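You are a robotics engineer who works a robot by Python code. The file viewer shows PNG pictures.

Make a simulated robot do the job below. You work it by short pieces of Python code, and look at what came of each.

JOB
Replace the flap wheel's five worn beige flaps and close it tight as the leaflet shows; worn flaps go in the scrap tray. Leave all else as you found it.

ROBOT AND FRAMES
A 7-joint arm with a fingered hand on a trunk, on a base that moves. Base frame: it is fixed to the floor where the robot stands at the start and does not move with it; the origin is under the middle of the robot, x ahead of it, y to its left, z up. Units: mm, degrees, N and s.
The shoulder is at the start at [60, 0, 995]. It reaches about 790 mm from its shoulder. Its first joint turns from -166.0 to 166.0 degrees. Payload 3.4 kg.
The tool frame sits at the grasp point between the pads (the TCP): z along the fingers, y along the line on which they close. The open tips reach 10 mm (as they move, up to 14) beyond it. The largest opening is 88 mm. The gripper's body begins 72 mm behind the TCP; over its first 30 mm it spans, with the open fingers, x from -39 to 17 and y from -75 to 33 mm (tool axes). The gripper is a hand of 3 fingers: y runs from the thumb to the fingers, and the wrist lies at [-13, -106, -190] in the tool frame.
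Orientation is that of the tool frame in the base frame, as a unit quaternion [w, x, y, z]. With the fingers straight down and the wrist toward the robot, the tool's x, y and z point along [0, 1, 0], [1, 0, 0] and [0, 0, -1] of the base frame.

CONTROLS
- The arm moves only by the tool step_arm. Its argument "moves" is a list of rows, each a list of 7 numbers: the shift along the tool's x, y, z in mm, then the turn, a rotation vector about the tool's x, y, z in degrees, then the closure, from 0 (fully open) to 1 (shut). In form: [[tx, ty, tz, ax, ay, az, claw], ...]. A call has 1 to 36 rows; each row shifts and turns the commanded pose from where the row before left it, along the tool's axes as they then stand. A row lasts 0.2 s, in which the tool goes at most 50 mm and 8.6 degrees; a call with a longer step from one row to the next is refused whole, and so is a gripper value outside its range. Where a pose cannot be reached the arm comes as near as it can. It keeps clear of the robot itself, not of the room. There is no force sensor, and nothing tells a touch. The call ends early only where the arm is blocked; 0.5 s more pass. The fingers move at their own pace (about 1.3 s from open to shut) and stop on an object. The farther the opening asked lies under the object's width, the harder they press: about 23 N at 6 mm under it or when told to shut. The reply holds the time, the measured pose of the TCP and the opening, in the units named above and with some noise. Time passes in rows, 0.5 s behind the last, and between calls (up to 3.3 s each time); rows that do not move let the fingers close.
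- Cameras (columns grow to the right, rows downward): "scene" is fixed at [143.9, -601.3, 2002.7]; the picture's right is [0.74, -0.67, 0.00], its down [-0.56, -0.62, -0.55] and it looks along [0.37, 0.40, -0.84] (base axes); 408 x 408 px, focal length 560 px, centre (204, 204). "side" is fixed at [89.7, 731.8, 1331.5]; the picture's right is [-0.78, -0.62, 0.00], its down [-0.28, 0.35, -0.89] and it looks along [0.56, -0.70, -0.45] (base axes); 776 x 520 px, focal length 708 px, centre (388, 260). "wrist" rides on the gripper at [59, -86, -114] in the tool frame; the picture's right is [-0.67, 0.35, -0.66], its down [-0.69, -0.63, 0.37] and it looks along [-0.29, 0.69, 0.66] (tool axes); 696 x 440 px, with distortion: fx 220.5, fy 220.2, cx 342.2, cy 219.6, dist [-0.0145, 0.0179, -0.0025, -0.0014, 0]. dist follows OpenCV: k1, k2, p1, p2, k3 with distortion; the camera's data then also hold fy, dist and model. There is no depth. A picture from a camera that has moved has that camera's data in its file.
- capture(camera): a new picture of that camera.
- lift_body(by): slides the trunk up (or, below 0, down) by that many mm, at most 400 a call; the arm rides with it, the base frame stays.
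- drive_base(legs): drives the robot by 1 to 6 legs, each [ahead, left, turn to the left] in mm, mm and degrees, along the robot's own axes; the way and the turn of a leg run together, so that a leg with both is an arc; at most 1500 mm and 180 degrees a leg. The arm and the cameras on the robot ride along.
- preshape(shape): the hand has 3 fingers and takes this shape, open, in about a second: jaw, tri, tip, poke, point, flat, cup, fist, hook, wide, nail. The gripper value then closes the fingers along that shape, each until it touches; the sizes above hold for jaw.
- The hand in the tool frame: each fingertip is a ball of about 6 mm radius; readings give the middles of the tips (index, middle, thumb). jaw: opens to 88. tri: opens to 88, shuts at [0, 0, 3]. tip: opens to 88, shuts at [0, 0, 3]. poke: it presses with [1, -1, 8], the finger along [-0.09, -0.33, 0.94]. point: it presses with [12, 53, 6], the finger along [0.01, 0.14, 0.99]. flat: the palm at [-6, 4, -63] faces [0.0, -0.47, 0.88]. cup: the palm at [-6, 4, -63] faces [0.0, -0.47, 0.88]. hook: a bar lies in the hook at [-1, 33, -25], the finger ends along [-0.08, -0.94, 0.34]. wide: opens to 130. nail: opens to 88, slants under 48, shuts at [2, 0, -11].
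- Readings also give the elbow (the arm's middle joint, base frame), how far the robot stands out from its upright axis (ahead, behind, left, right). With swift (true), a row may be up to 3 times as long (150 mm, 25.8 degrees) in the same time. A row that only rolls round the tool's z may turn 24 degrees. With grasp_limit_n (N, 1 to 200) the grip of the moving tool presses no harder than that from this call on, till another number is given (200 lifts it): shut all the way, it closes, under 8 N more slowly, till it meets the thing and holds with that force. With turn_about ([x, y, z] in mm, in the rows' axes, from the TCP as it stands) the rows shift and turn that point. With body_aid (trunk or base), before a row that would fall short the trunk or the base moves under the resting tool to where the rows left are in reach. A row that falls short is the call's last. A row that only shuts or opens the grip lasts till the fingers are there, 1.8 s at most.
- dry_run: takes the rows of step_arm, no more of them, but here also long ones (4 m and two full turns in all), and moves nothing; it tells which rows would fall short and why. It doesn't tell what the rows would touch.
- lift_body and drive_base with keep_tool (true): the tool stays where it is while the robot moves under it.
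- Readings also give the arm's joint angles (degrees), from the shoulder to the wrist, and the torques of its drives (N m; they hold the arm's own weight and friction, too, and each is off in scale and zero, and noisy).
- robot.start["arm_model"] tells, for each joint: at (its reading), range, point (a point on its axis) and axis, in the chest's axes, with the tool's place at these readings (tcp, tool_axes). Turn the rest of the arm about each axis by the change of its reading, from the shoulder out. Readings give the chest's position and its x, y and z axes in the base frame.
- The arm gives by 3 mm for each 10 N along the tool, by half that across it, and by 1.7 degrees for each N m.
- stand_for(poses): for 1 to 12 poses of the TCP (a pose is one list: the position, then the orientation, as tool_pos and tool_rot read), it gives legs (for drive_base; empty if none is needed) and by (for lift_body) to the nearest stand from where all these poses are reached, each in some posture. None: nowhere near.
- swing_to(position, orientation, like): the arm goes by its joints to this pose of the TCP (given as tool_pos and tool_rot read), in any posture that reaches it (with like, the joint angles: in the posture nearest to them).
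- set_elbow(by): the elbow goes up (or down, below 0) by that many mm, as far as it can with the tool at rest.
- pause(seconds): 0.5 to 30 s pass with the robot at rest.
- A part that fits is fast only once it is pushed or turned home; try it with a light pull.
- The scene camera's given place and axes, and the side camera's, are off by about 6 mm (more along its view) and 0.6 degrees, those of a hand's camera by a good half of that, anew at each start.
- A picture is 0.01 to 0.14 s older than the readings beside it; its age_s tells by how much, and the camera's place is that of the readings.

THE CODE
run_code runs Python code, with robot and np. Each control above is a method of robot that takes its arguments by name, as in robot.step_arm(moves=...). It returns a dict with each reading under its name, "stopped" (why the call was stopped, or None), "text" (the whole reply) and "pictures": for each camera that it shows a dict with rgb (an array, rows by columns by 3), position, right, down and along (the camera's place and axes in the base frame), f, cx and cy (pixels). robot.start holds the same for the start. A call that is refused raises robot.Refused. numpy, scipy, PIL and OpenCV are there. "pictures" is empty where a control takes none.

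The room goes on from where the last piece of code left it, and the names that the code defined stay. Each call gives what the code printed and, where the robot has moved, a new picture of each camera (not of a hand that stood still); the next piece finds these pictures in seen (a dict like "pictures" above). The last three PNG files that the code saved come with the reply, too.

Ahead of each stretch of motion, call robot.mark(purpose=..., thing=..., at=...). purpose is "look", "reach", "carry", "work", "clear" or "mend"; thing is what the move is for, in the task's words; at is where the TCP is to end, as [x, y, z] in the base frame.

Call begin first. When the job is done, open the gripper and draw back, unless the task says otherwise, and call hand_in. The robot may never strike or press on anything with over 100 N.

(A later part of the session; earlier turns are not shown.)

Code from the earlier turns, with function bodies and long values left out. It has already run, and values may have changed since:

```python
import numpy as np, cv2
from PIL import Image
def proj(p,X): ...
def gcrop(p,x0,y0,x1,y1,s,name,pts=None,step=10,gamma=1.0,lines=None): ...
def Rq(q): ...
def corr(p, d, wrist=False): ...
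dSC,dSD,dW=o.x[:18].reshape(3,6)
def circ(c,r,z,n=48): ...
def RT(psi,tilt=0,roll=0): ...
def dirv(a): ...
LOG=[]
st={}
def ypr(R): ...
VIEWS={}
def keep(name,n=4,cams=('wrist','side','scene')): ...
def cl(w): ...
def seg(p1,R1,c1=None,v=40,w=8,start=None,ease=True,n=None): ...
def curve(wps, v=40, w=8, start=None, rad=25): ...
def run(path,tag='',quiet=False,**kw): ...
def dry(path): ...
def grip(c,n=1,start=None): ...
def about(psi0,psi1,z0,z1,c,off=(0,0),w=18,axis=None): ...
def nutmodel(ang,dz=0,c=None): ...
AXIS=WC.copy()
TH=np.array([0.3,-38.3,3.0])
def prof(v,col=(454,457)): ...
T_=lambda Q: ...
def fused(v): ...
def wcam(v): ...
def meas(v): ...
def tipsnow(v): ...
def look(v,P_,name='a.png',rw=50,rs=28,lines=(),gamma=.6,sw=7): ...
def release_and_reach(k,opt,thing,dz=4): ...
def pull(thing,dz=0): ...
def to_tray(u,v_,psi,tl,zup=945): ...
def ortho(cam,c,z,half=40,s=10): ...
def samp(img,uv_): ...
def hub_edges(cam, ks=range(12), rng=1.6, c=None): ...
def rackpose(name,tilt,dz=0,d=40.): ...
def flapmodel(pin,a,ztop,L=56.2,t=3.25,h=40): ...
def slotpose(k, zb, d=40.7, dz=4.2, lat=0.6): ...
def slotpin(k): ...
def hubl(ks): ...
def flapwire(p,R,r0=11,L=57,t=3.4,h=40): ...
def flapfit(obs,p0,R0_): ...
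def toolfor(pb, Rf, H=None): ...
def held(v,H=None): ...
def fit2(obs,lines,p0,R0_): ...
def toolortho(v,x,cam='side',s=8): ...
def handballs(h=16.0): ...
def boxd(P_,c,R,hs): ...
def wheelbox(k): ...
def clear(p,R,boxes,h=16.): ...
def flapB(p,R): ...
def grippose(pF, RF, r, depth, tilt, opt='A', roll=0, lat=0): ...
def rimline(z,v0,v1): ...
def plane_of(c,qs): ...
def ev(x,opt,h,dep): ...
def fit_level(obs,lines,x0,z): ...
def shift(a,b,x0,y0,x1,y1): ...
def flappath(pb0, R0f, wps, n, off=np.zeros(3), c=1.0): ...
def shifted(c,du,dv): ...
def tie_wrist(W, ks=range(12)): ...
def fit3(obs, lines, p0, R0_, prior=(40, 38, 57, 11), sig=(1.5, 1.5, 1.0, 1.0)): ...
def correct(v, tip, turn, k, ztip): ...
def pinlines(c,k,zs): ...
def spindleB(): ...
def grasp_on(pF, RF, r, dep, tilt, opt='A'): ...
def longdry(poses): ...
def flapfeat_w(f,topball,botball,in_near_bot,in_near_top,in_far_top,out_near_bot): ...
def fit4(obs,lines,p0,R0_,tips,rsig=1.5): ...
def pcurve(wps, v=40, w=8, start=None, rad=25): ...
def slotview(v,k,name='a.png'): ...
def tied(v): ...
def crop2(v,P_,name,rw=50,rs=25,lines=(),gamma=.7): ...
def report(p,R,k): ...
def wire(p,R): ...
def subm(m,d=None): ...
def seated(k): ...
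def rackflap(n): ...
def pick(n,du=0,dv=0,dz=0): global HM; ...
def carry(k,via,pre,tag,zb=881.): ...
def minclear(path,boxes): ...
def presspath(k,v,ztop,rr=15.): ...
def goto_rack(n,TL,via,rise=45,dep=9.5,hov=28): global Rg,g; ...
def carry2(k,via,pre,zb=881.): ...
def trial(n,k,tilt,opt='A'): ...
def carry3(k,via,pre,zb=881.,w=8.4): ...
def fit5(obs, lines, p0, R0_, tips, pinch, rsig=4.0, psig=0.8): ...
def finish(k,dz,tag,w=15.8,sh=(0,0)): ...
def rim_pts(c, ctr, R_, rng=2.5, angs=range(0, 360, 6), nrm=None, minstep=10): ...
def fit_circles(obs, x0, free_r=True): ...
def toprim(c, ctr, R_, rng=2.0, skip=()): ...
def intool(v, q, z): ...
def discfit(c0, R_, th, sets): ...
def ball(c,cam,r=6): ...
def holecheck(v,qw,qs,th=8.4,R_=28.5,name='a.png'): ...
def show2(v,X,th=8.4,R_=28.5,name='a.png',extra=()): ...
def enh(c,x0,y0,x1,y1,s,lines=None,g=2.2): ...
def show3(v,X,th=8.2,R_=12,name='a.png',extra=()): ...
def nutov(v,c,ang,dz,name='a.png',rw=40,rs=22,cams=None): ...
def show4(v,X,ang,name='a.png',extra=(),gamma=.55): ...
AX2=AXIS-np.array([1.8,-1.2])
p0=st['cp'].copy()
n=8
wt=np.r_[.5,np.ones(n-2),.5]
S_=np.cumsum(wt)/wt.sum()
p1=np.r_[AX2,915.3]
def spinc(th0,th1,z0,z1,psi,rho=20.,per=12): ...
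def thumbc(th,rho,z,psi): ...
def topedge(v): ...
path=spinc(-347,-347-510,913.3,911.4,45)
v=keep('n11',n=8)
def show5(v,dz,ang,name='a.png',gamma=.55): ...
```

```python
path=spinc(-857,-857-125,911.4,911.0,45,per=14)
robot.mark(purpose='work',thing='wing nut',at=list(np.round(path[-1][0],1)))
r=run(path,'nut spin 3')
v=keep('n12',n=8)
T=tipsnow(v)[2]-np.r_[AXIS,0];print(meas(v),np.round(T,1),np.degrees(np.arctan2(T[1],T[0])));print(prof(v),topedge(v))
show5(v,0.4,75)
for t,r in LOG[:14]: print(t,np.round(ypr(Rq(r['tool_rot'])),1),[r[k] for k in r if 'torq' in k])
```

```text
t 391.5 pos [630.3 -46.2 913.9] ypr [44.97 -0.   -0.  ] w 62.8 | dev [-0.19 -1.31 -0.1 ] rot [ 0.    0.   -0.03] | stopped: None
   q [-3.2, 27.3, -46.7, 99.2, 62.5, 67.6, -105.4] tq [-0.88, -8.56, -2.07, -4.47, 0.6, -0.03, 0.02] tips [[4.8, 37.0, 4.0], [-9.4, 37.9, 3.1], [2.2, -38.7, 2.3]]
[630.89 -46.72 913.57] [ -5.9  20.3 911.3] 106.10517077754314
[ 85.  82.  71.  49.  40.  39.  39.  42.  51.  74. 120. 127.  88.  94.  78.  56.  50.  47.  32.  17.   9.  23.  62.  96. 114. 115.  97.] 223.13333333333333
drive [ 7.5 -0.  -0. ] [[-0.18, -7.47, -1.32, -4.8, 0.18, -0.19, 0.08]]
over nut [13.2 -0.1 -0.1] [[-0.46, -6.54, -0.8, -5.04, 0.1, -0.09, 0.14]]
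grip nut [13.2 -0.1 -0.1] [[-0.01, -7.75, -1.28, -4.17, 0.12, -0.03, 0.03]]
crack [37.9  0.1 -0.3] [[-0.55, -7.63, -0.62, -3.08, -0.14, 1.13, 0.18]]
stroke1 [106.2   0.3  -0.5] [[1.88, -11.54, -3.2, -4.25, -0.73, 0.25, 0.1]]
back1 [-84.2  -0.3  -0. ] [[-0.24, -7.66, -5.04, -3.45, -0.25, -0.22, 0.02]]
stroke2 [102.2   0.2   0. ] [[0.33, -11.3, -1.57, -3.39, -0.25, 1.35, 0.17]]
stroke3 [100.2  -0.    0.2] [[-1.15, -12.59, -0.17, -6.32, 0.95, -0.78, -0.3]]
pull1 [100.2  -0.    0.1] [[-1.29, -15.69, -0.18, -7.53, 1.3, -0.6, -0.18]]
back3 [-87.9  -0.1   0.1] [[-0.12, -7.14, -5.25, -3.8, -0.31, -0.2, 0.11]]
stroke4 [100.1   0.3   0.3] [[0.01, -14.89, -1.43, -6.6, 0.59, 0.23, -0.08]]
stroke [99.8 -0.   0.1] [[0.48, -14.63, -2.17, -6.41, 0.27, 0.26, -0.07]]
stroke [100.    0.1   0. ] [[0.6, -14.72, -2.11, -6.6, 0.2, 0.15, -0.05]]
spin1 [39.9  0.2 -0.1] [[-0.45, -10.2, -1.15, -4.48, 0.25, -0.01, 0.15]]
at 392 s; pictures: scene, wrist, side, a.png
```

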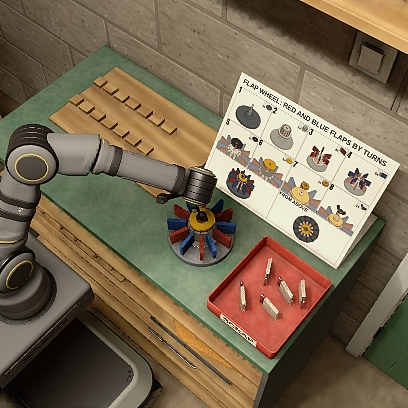

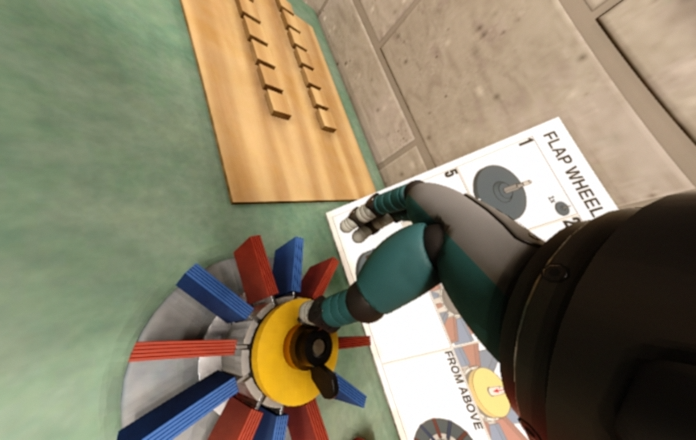

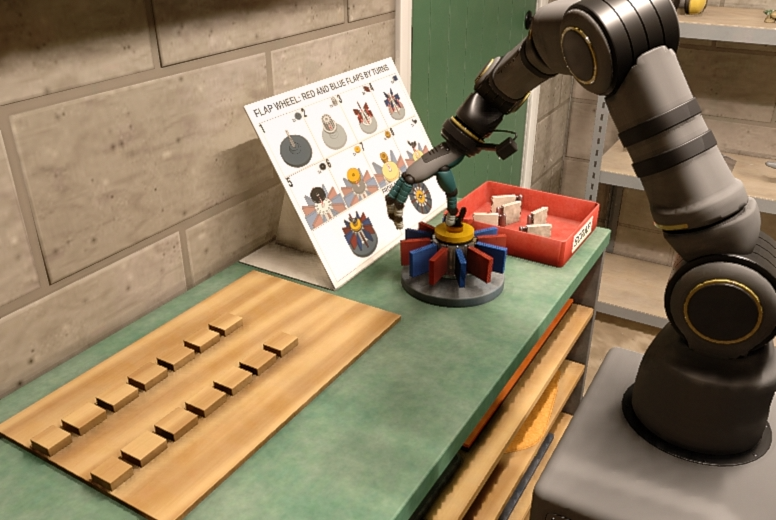

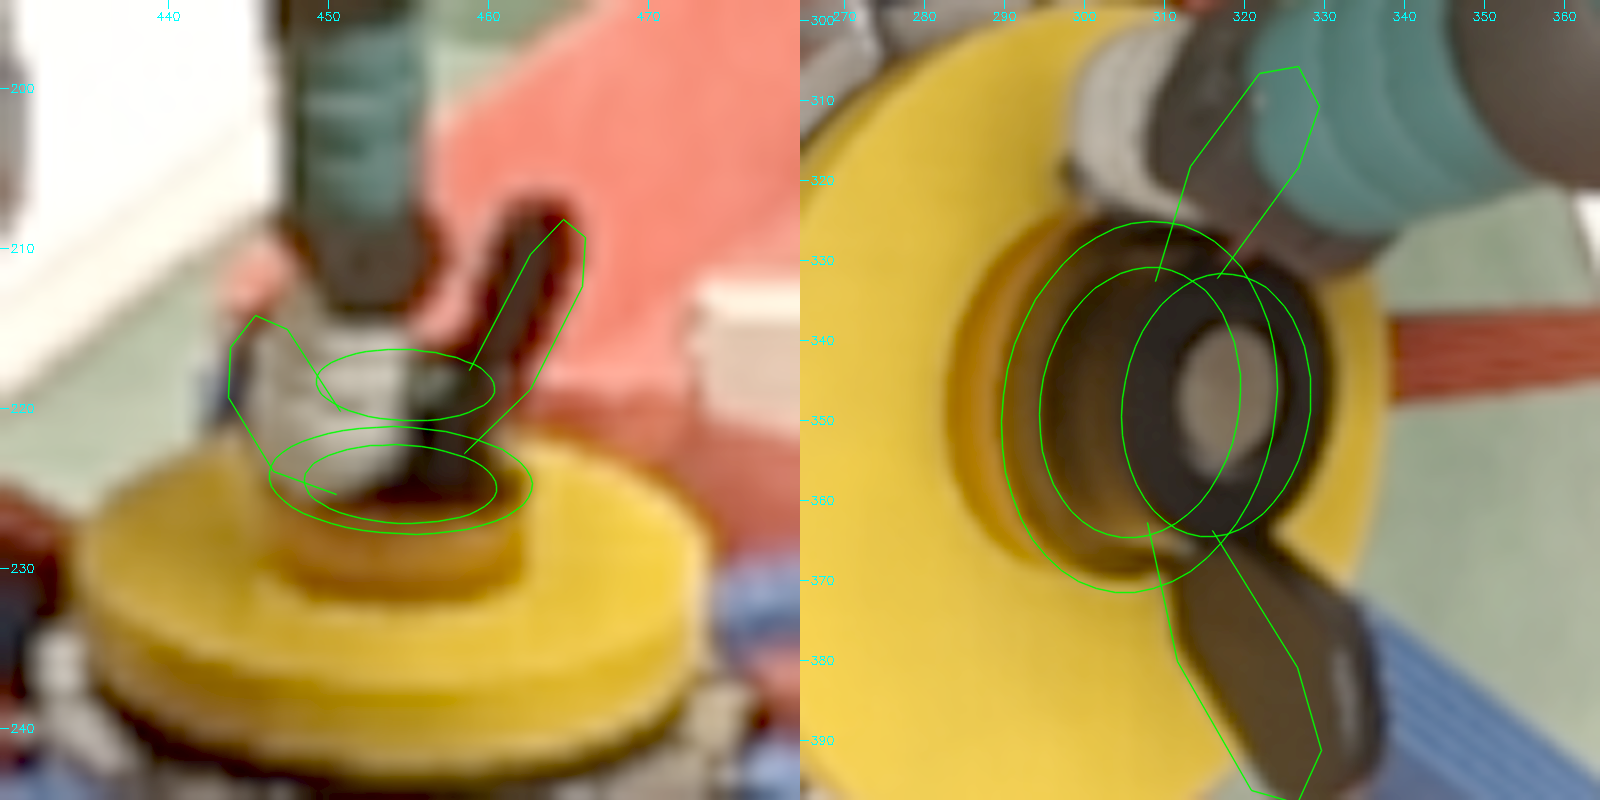

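```python
path=spinc(-982,-982-70,911.0,910.8,45,per=16)
robot.mark(purpose='work',thing='wing nut',at=list(np.round(path[-1][0],1)))
r=run(path,'nut spin 4')
v=keep('n13',n=8)
T=tipsnow(v)[2]-np.r_[AXIS,0];print(meas(v),np.round(T,1),np.degrees(np.arctan2(T[1],T[0])));print(prof(v),topedge(v))
show5(v,0.6,8)
```

```text
t 393.5 pos [651.9 -54.9 911.2] ypr [44.72 -0.15 -0.06] w 64.4 | dev [ 0.97  0.4  -2.6 ] rot [ 0.15  0.06 -0.28] | stopped: None
   q [0.2, 32.2, -45.0, 92.5, 64.3, 69.7, -103.9] tq [0.67, -9.25, -3.42, -5.11, 0.24, -0.61, -0.22] tips [[4.8, 37.0, 4.0], [-9.4, 37.9, 3.1], [1.6, -36.5, 3.3]]
[652.68 -55.14 911.95] [ 17.9  13.1 908.7] 36.18334264033773
[229. 232. 233. 231. 231. 230. 230. 231. 230. 229. 199. 103.  72.  83. 105.  50.  11.  15.  15.  13.  13.  14.  34.  83. 132. 136. 121.] 215.765625
at 394 s; pictures: scene, wrist, side, a.png
```

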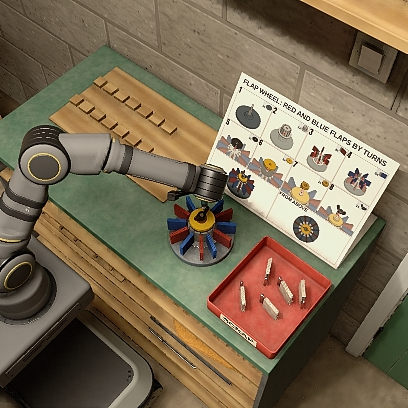

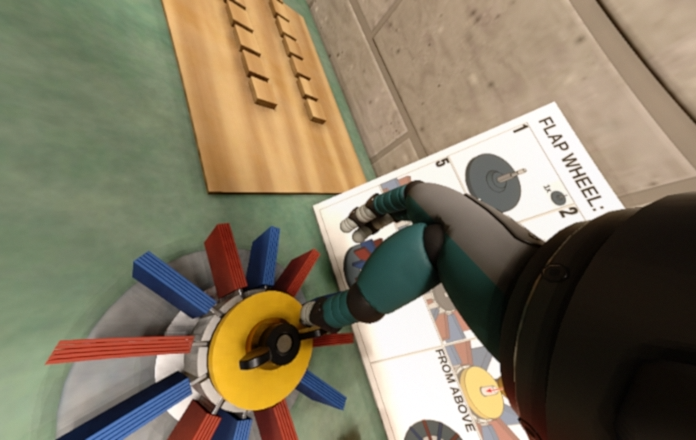

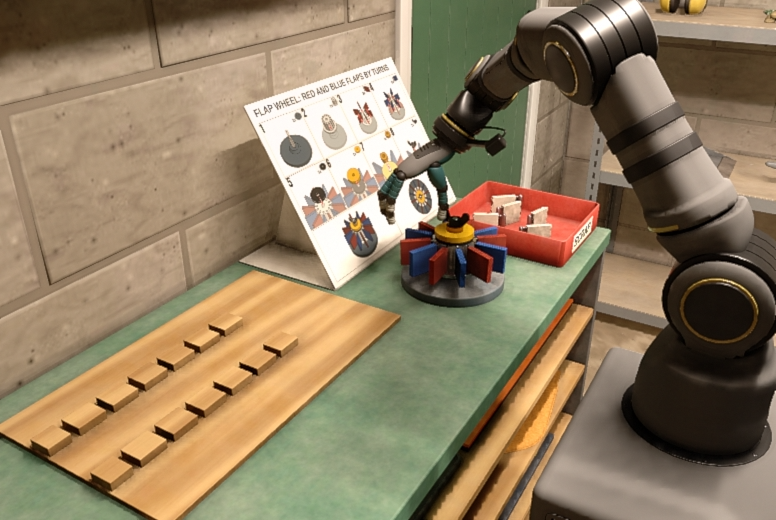

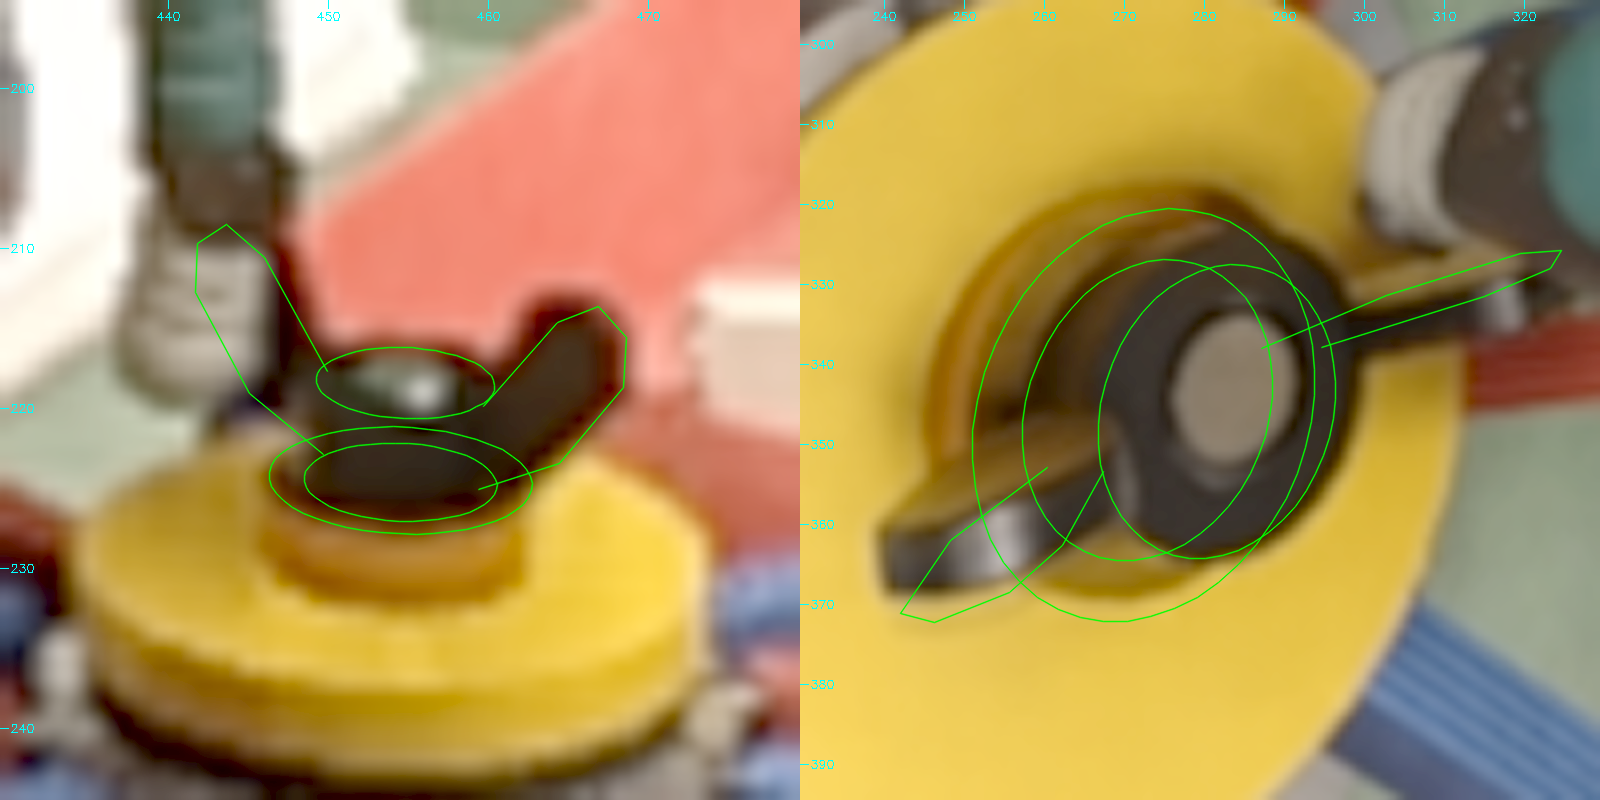

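```python
PT_=95.
tg=np.r_[AX2,908.6]-RT(PT_)@np.r_[-2,0,0]
robot.mark(purpose='reach',thing='wing nut',at=list(np.round(tg,1)))
p0=st['cp'].copy()
path=[(p0+[-0.5,2,4],RT(45),cl(64)),(p0+[-1,3,14],RT(47),cl(64))]
path+=curve([(p0+[-8,-3,24],(55,0),cl(60)),(np.r_[tg[:2]+[2,2],936],(PT_-2,0),cl(42)),(np.r_[tg[:2],922],(PT_,0),cl(40))],v=20,w=8,start=path[-1],rad=10)
path+=seg(tg,RT(PT_),cl(40),v=7,start=path[-1])
print(len(path));dry(path)
r=run(path,'astride nut tight')
v=keep('n14',n=6)
p_,R_=fused(v);print(p_,R_.T@(np.r_[AXIS,907]-p_),v['r']['fingertips'])
show5(v,0.4,4)
```

```text
13
every row is in reach
fingertips at the last pose, as now bent (base frame): [[598.0, -56.0, 903.0], [612.0, -54.0, 904.0], [611.0, -131.0, 904.0]]
t 397.4 pos [608.1 -92.5 908.9] ypr [95.16 -0.24  0.22] w 40.3 | dev [ 4.11 -0.76  0.3 ] rot [-0.24  0.22  0.16] | stopped: None
   q [15.4, 45.4, -37.7, 70.0, 50.3, 102.1, -140.8] tq [-0.39, -11.43, -2.78, -3.94, 0.05, 0.23, 0.01] tips [[5.7, 26.2, 4.0], [-9.7, 25.6, 2.5], [-0.4, -27.4, 2.3]]
[607.92 -91.71 908.31] [ 0.23 -1.03  1.31] [[5.7, 26.2, 4.0], [-9.7, 25.6, 2.5], [-0.4, -27.4, 2.3]]
at 397 s; pictures: scene, wrist, side, a.png
```

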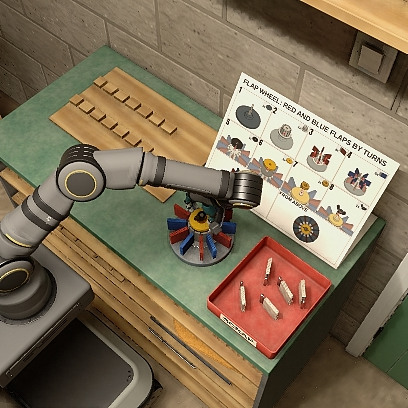

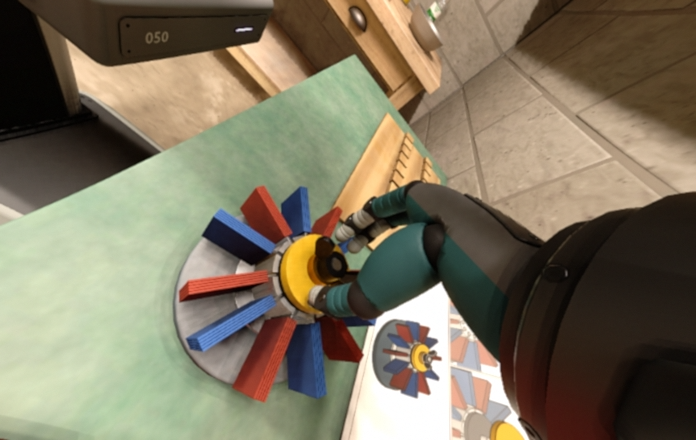

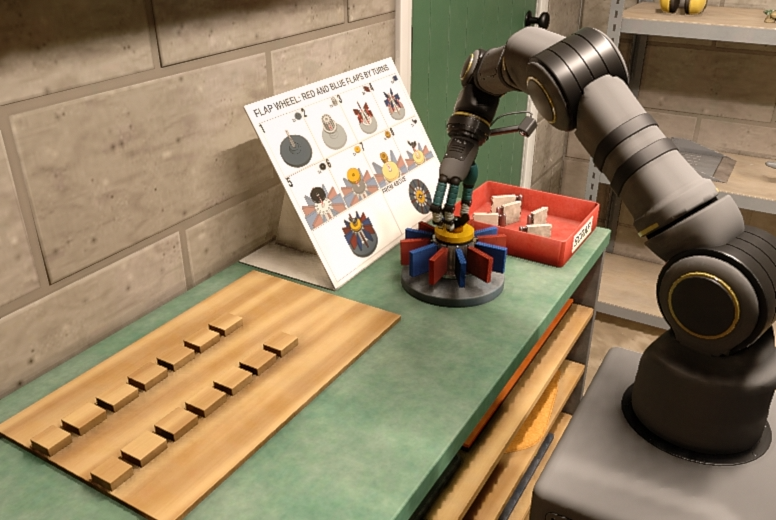

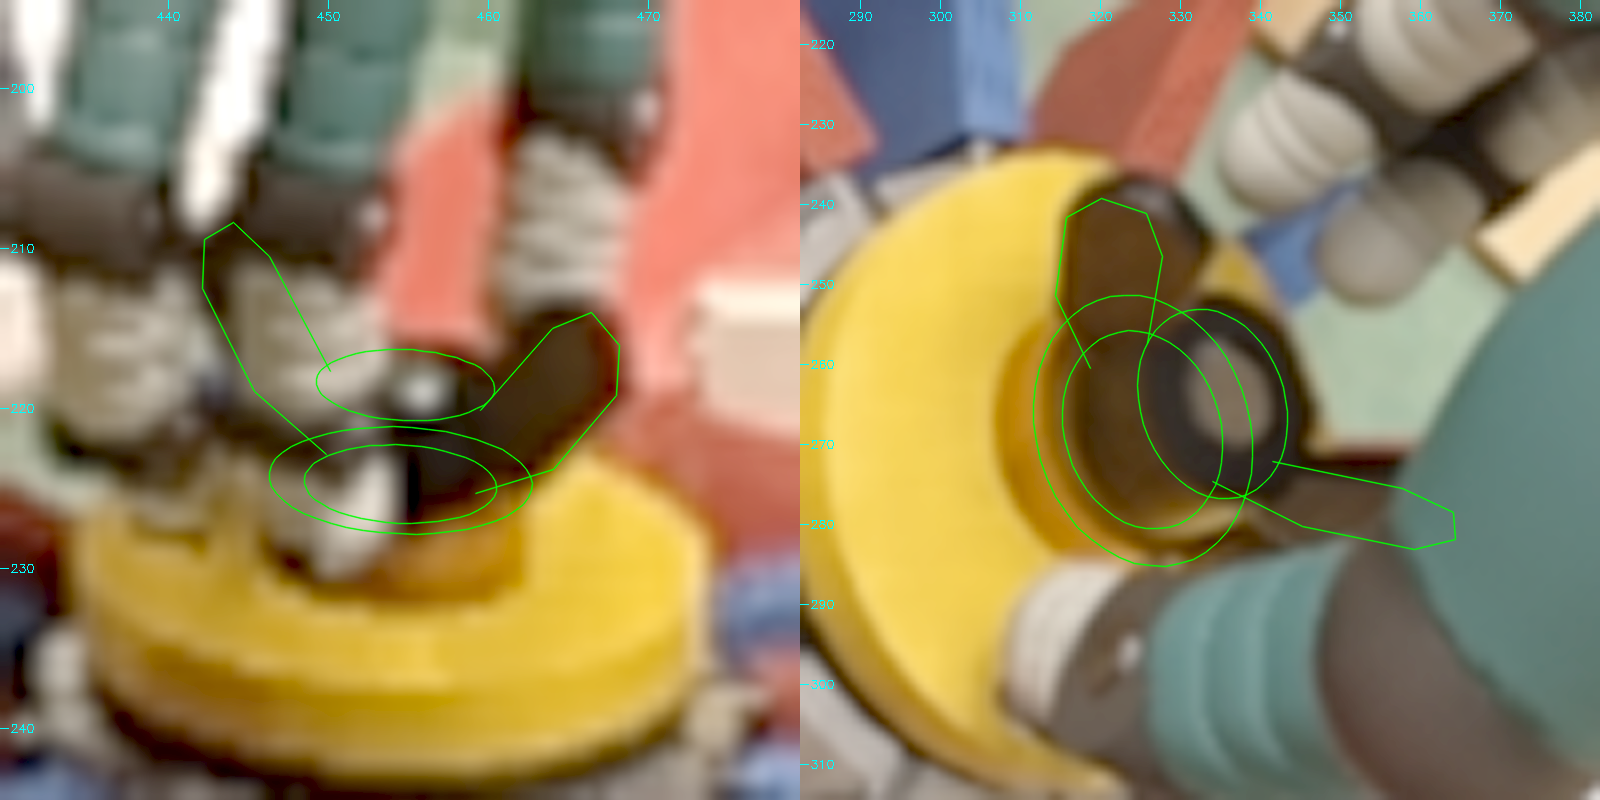

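```python
v=VIEWS['n14'];HT=intool(v,(336.0,263.8),0.6);print(HT)
AXT=(st['cp']+st['cR']@np.r_[-1.0,-0.5,0])[:2]-[0.6,0];print(AXT-AXIS)
robot.mark(purpose='work',thing='wing nut',at=list(np.round(np.r_[AXT,908.4],1)))
r=run(grip(1.,2),'grip nut tight',grasp_limit_n=200)
v=keep('t0',n=4,cams=('wrist','side'))
path=about(PT_,70,908.6,908.5,1.,off=(-1.0,-0.5),w=7,axis=AXT)
r=run(path,'tighten 1')
v=keep('t1',n=4)
def wz(v):
    # torque about the vertical through the nut, and force, from the drives (rough)
    return v['r'][[k for k in v['r'] if 'torq' in k][0]]
ims=[gcrop(VIEWS[k]['wrist'],295,220,375,300,10,None,gamma=.45) for k in ('t0','t1')]
Image.fromarray(np.hstack(ims)).save('b.png')
show5(v,0.4,-15)
```

```text
[-0.2  -0.02  0.6 ]
[-3.35  0.61]
t 399.3 pos [607.7 -92.3 908.7] ypr [95.16 -0.23  0.1 ] w 8.6 | dev [ 3.71 -0.56  0.1 ] rot [-0.12  0.22  0.16] | stopped: None
   q [15.5, 45.5, -37.7, 70.0, 50.4, 102.1, -140.7] tq [0.02, -11.41, -2.86, -4.6, 0.2, -0.24, -0.06] tips [[7.2, 8.7, 4.7], [-8.7, 10.5, 2.9], [2.9, -13.2, 1.5]]
t 400.7 pos [606.2 -91.3 906.7] ypr [70.42 -0.02 -0.11] w 8.6 | dev [ 2.54  0.04 -1.8 ] rot [ 0.11 -0.02  0.42] | stopped: None
   q [11.0, 37.5, -42.4, 85.0, 57.7, 88.9, -126.9] tq [-0.2, -10.59, -3.46, -4.28, 0.29, -0.44, 0.03] tips [[7.9, 7.1, 3.2], [-10.6, 11.1, 2.1], [-1.9, -12.6, 2.0]]
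at 401 s; pictures: scene, wrist, side, b.png, a.png
```

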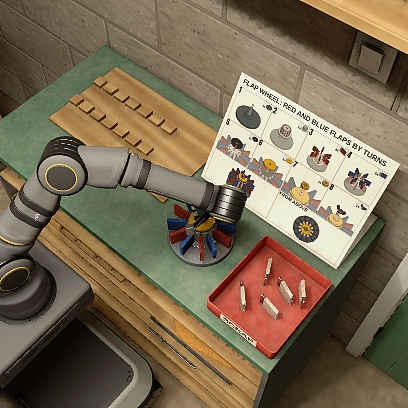

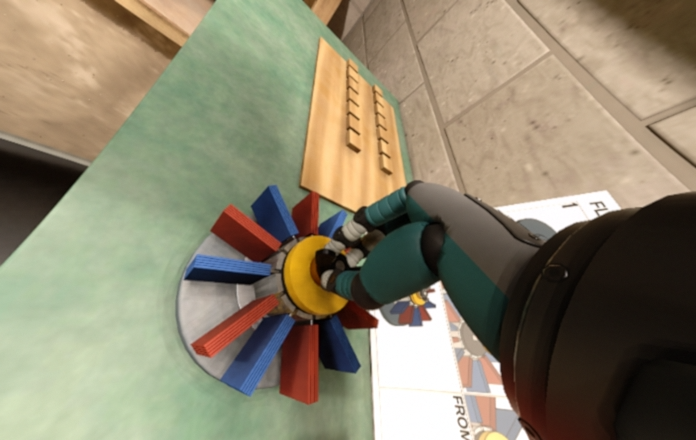

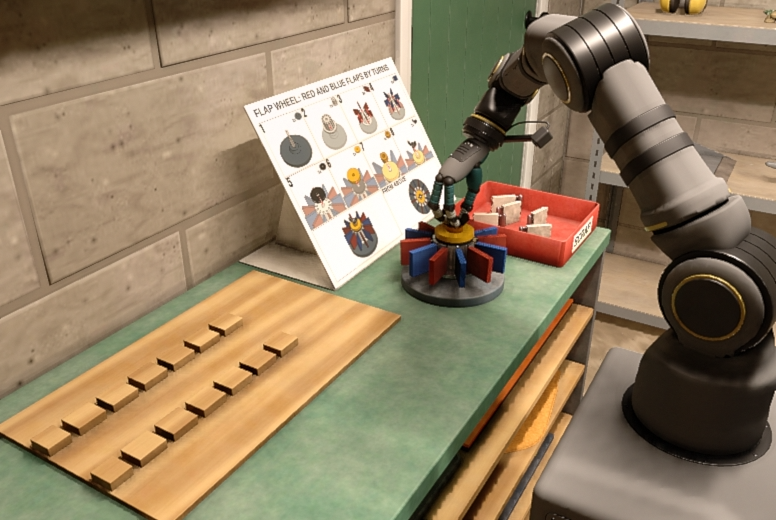

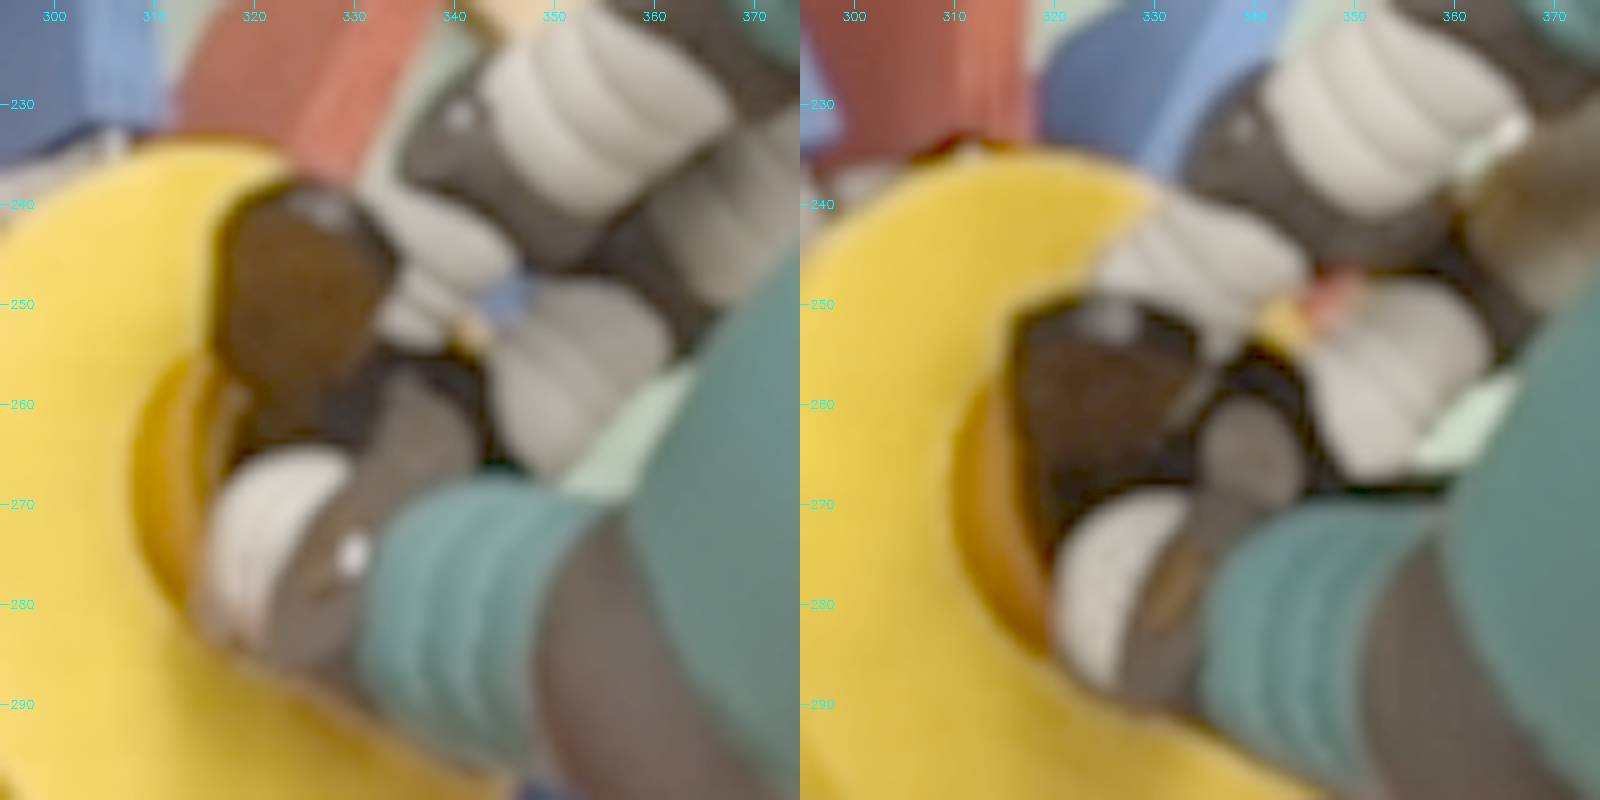

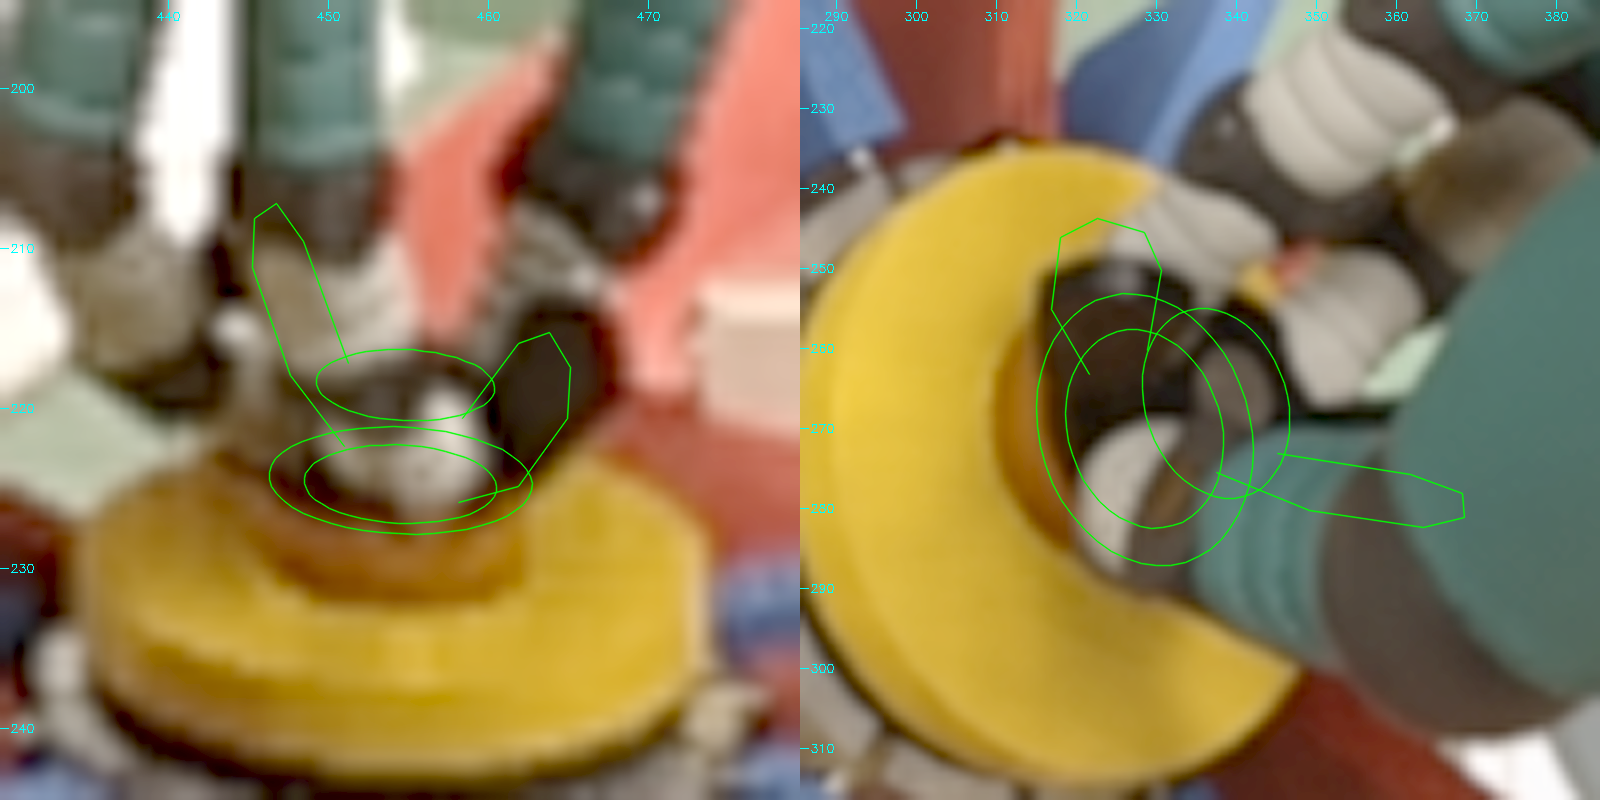

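```python
def wing3(ang,dz=0.3,t=1.9):
    L=[]
    for s in (0,180):
        d=dirv(ang+s);n=dirv(ang+s+90)
        for e in (-t,t):
            L.append(np.array([np.r_[AXIS,z+dz]+r*d+e*n for r,z in [(9,900),(15.5,902),(22,910.5),(22.3,915),(20.5,917.8),(17.5,918.6),(14,916.5),(9,907.5)]]))
    return L
def spin_tip(v,guess):
    return guess
def wingshow(v,angs,name,tip=None,s=9,r_=38):
    cw=wcam(v)
    if tip is not None:
        q=proj(cw,np.r_[AXIS,907.4])[0];cw=shifted(cw,tip[0]-q[0],tip[1]-q[1])
    u_,v_=proj(cw,np.r_[AXIS,908])[0];cs=shifted(corr(v['side'],dSD),0.2,.2)
    top=[gcrop(cw,round(u_)-30,round(v_)-30,round(u_)+30,round(v_)+30,s,None,gamma=.45,lines=[proj(cw,l) for l in wing3(a)]) for a in angs]
    bot=[gcrop(cs,437,203,473,230,15,None,gamma=.45,lines=[proj(cs,l) for l in wing3(a)]) for a in angs]
    Image.fromarray(np.vstack([np.hstack(top),np.hstack(bot)])).save(name)
wingshow(VIEWS['n14'],(-2,4,10),'a.png',tip=(336.0,263.8))
wingshow(VIEWS['t1'],(-10,-4,2),'b.png',tip=(339.6,265.3))
```

```text
at 401 s; pictures: a.png, b.png
```

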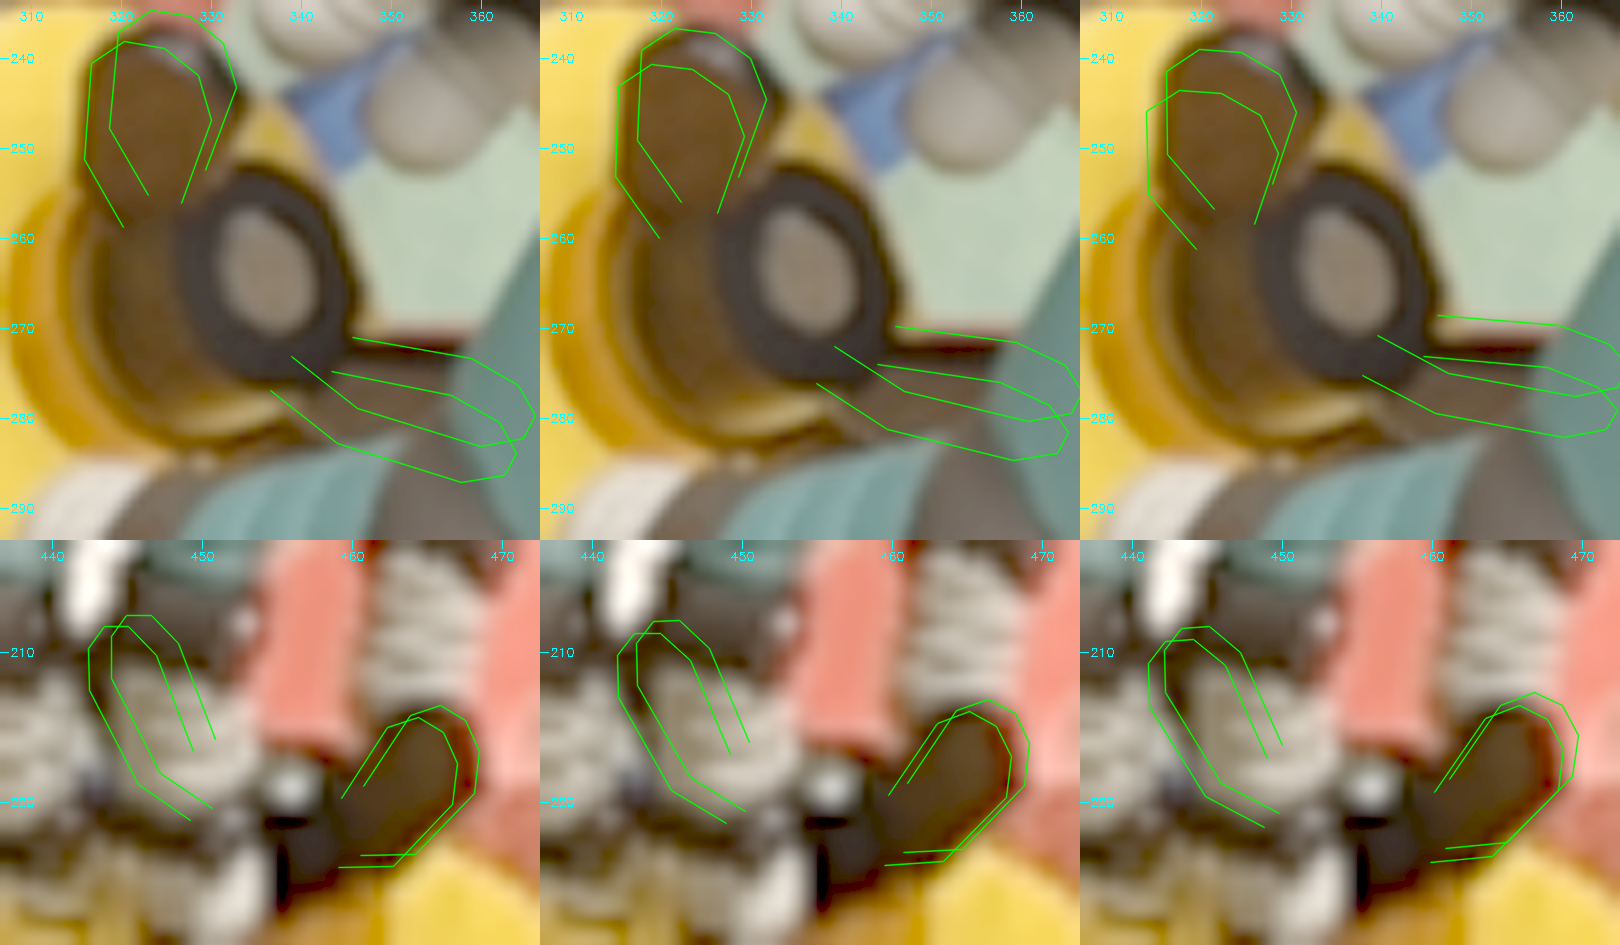

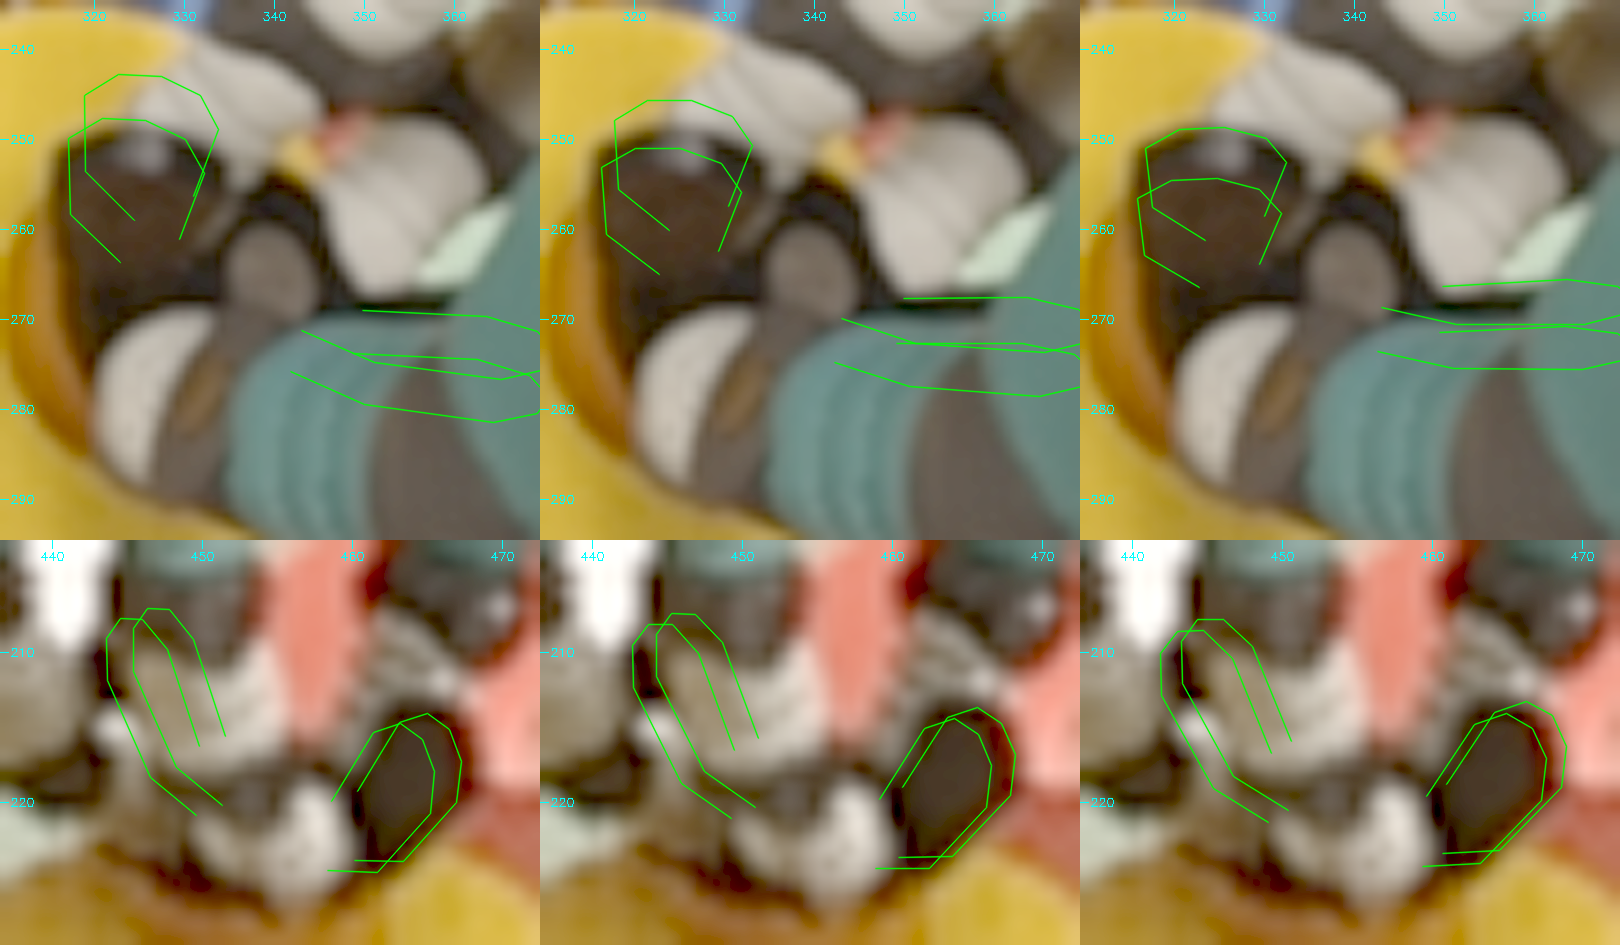

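```python
path=about(70,50,908.7,909.0,1.,off=(-1.0,-0.5),w=6,axis=AXT)
r=run(path,'tighten 2')
v=keep('t2',n=4)
print(meas(v))
wingshow(v,(-16,-8,0),'b.png')
```

```text
t 402.3 pos [606.9 -91.  908.2] ypr [50.12  0.07 -0.15] w 8.3 | dev [ 2.92  0.12 -0.8 ] rot [ 0.07 -0.15  0.12] | stopped: None
   q [5.9, 30.2, -45.7, 96.5, 61.4, 75.4, -114.9] tq [0.19, -10.25, -4.27, -5.45, 0.46, -0.97, -0.01] tips [[6.5, 8.7, 3.7], [-8.6, 10.6, 3.2], [-0.1, -12.5, 1.7]]
[606.12 -90.81 907.94]
at 402 s; pictures: scene, wrist, side, b.png
```

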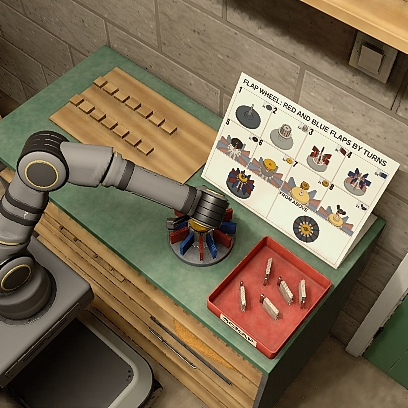

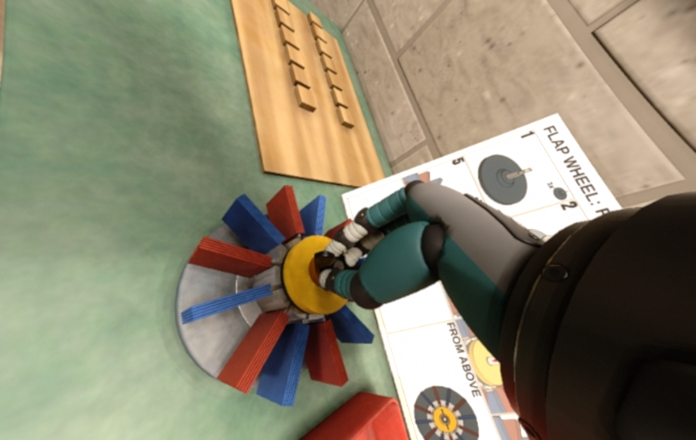

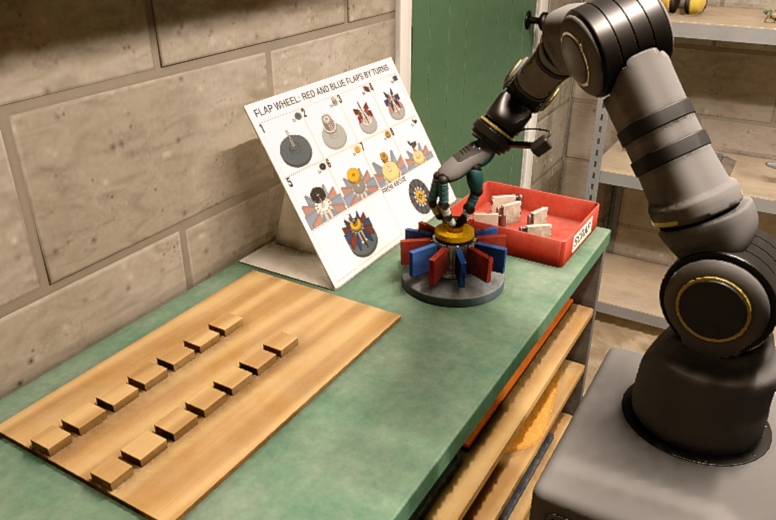

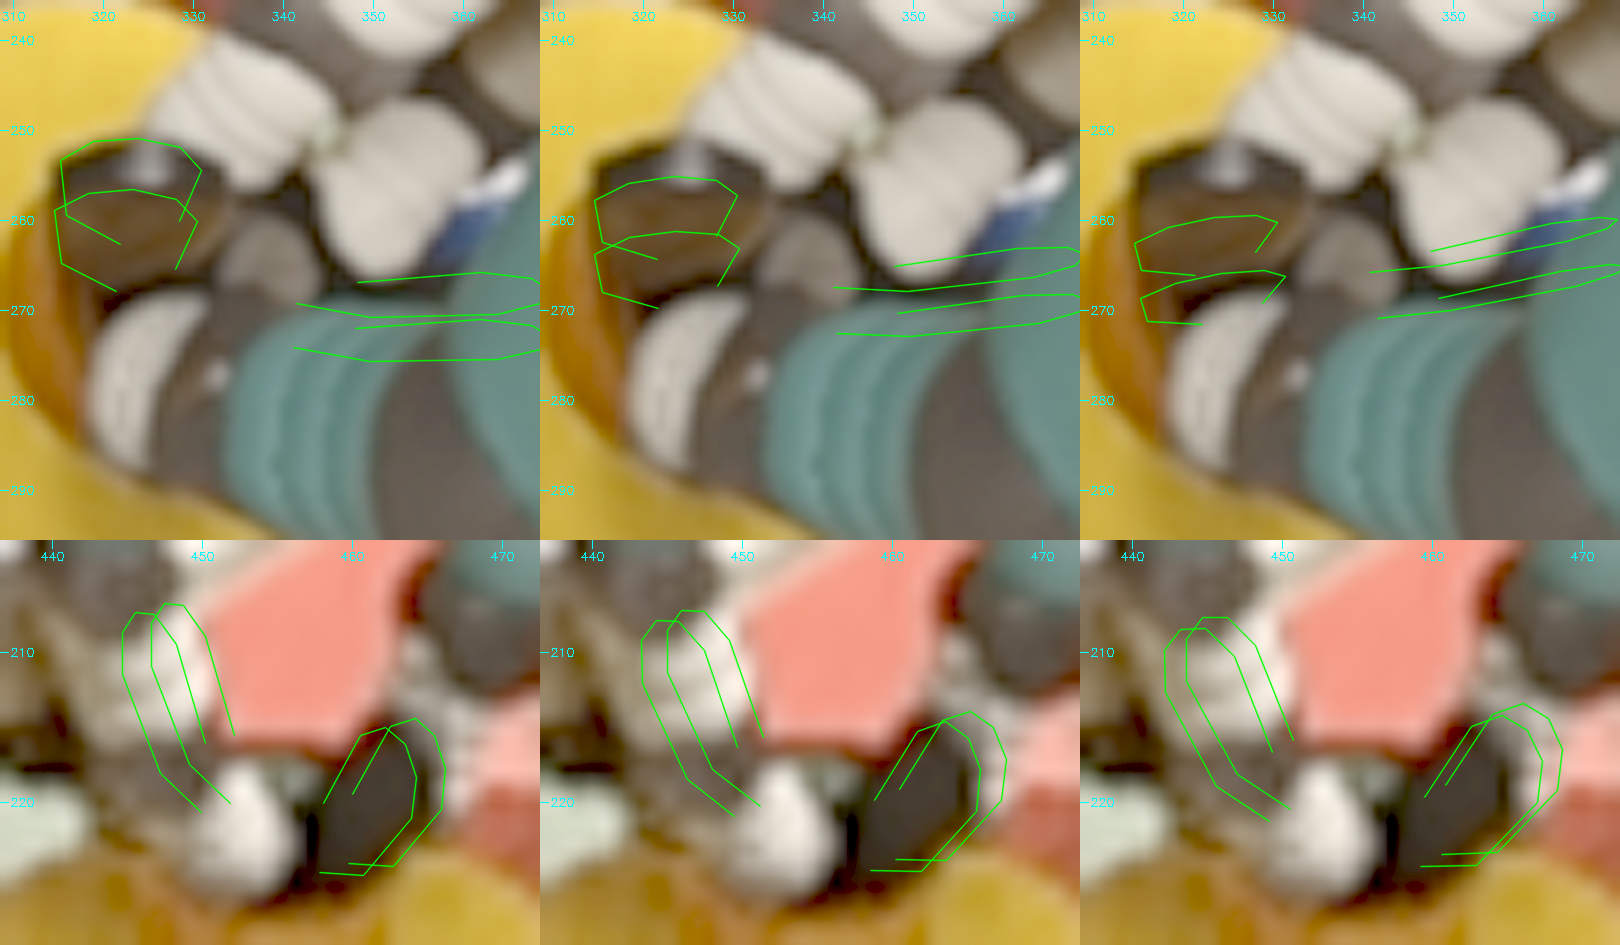

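```python
path=about(50,25,909.0,909.0,1.,off=(-1.0,-0.5),w=7,axis=AXT+[0.6,-0.6])
r=run(path,'tighten 3')
v=keep('t3',n=4)
print(meas(v))
wingshow(v,(-40,-32,-24),'b.png')
```

```text
t 403.9 pos [607.7 -90.3 907.9] ypr [25.32 -0.03 -0.25] w 8.6 | dev [ 2.64  1.33 -1.1 ] rot [ 0.13 -0.22  0.32] | stopped: None
   q [-5.2, 21.7, -52.5, 109.0, 64.3, 56.4, -98.2] tq [1.76, -7.77, -5.78, -5.39, 0.09, -1.99, -0.04] tips [[6.4, 6.9, 2.2], [-9.8, 10.9, 2.7], [3.5, -11.2, 2.5]]
[607.92 -89.36 907.7 ]
at 404 s; pictures: scene, wrist, side, b.png
```

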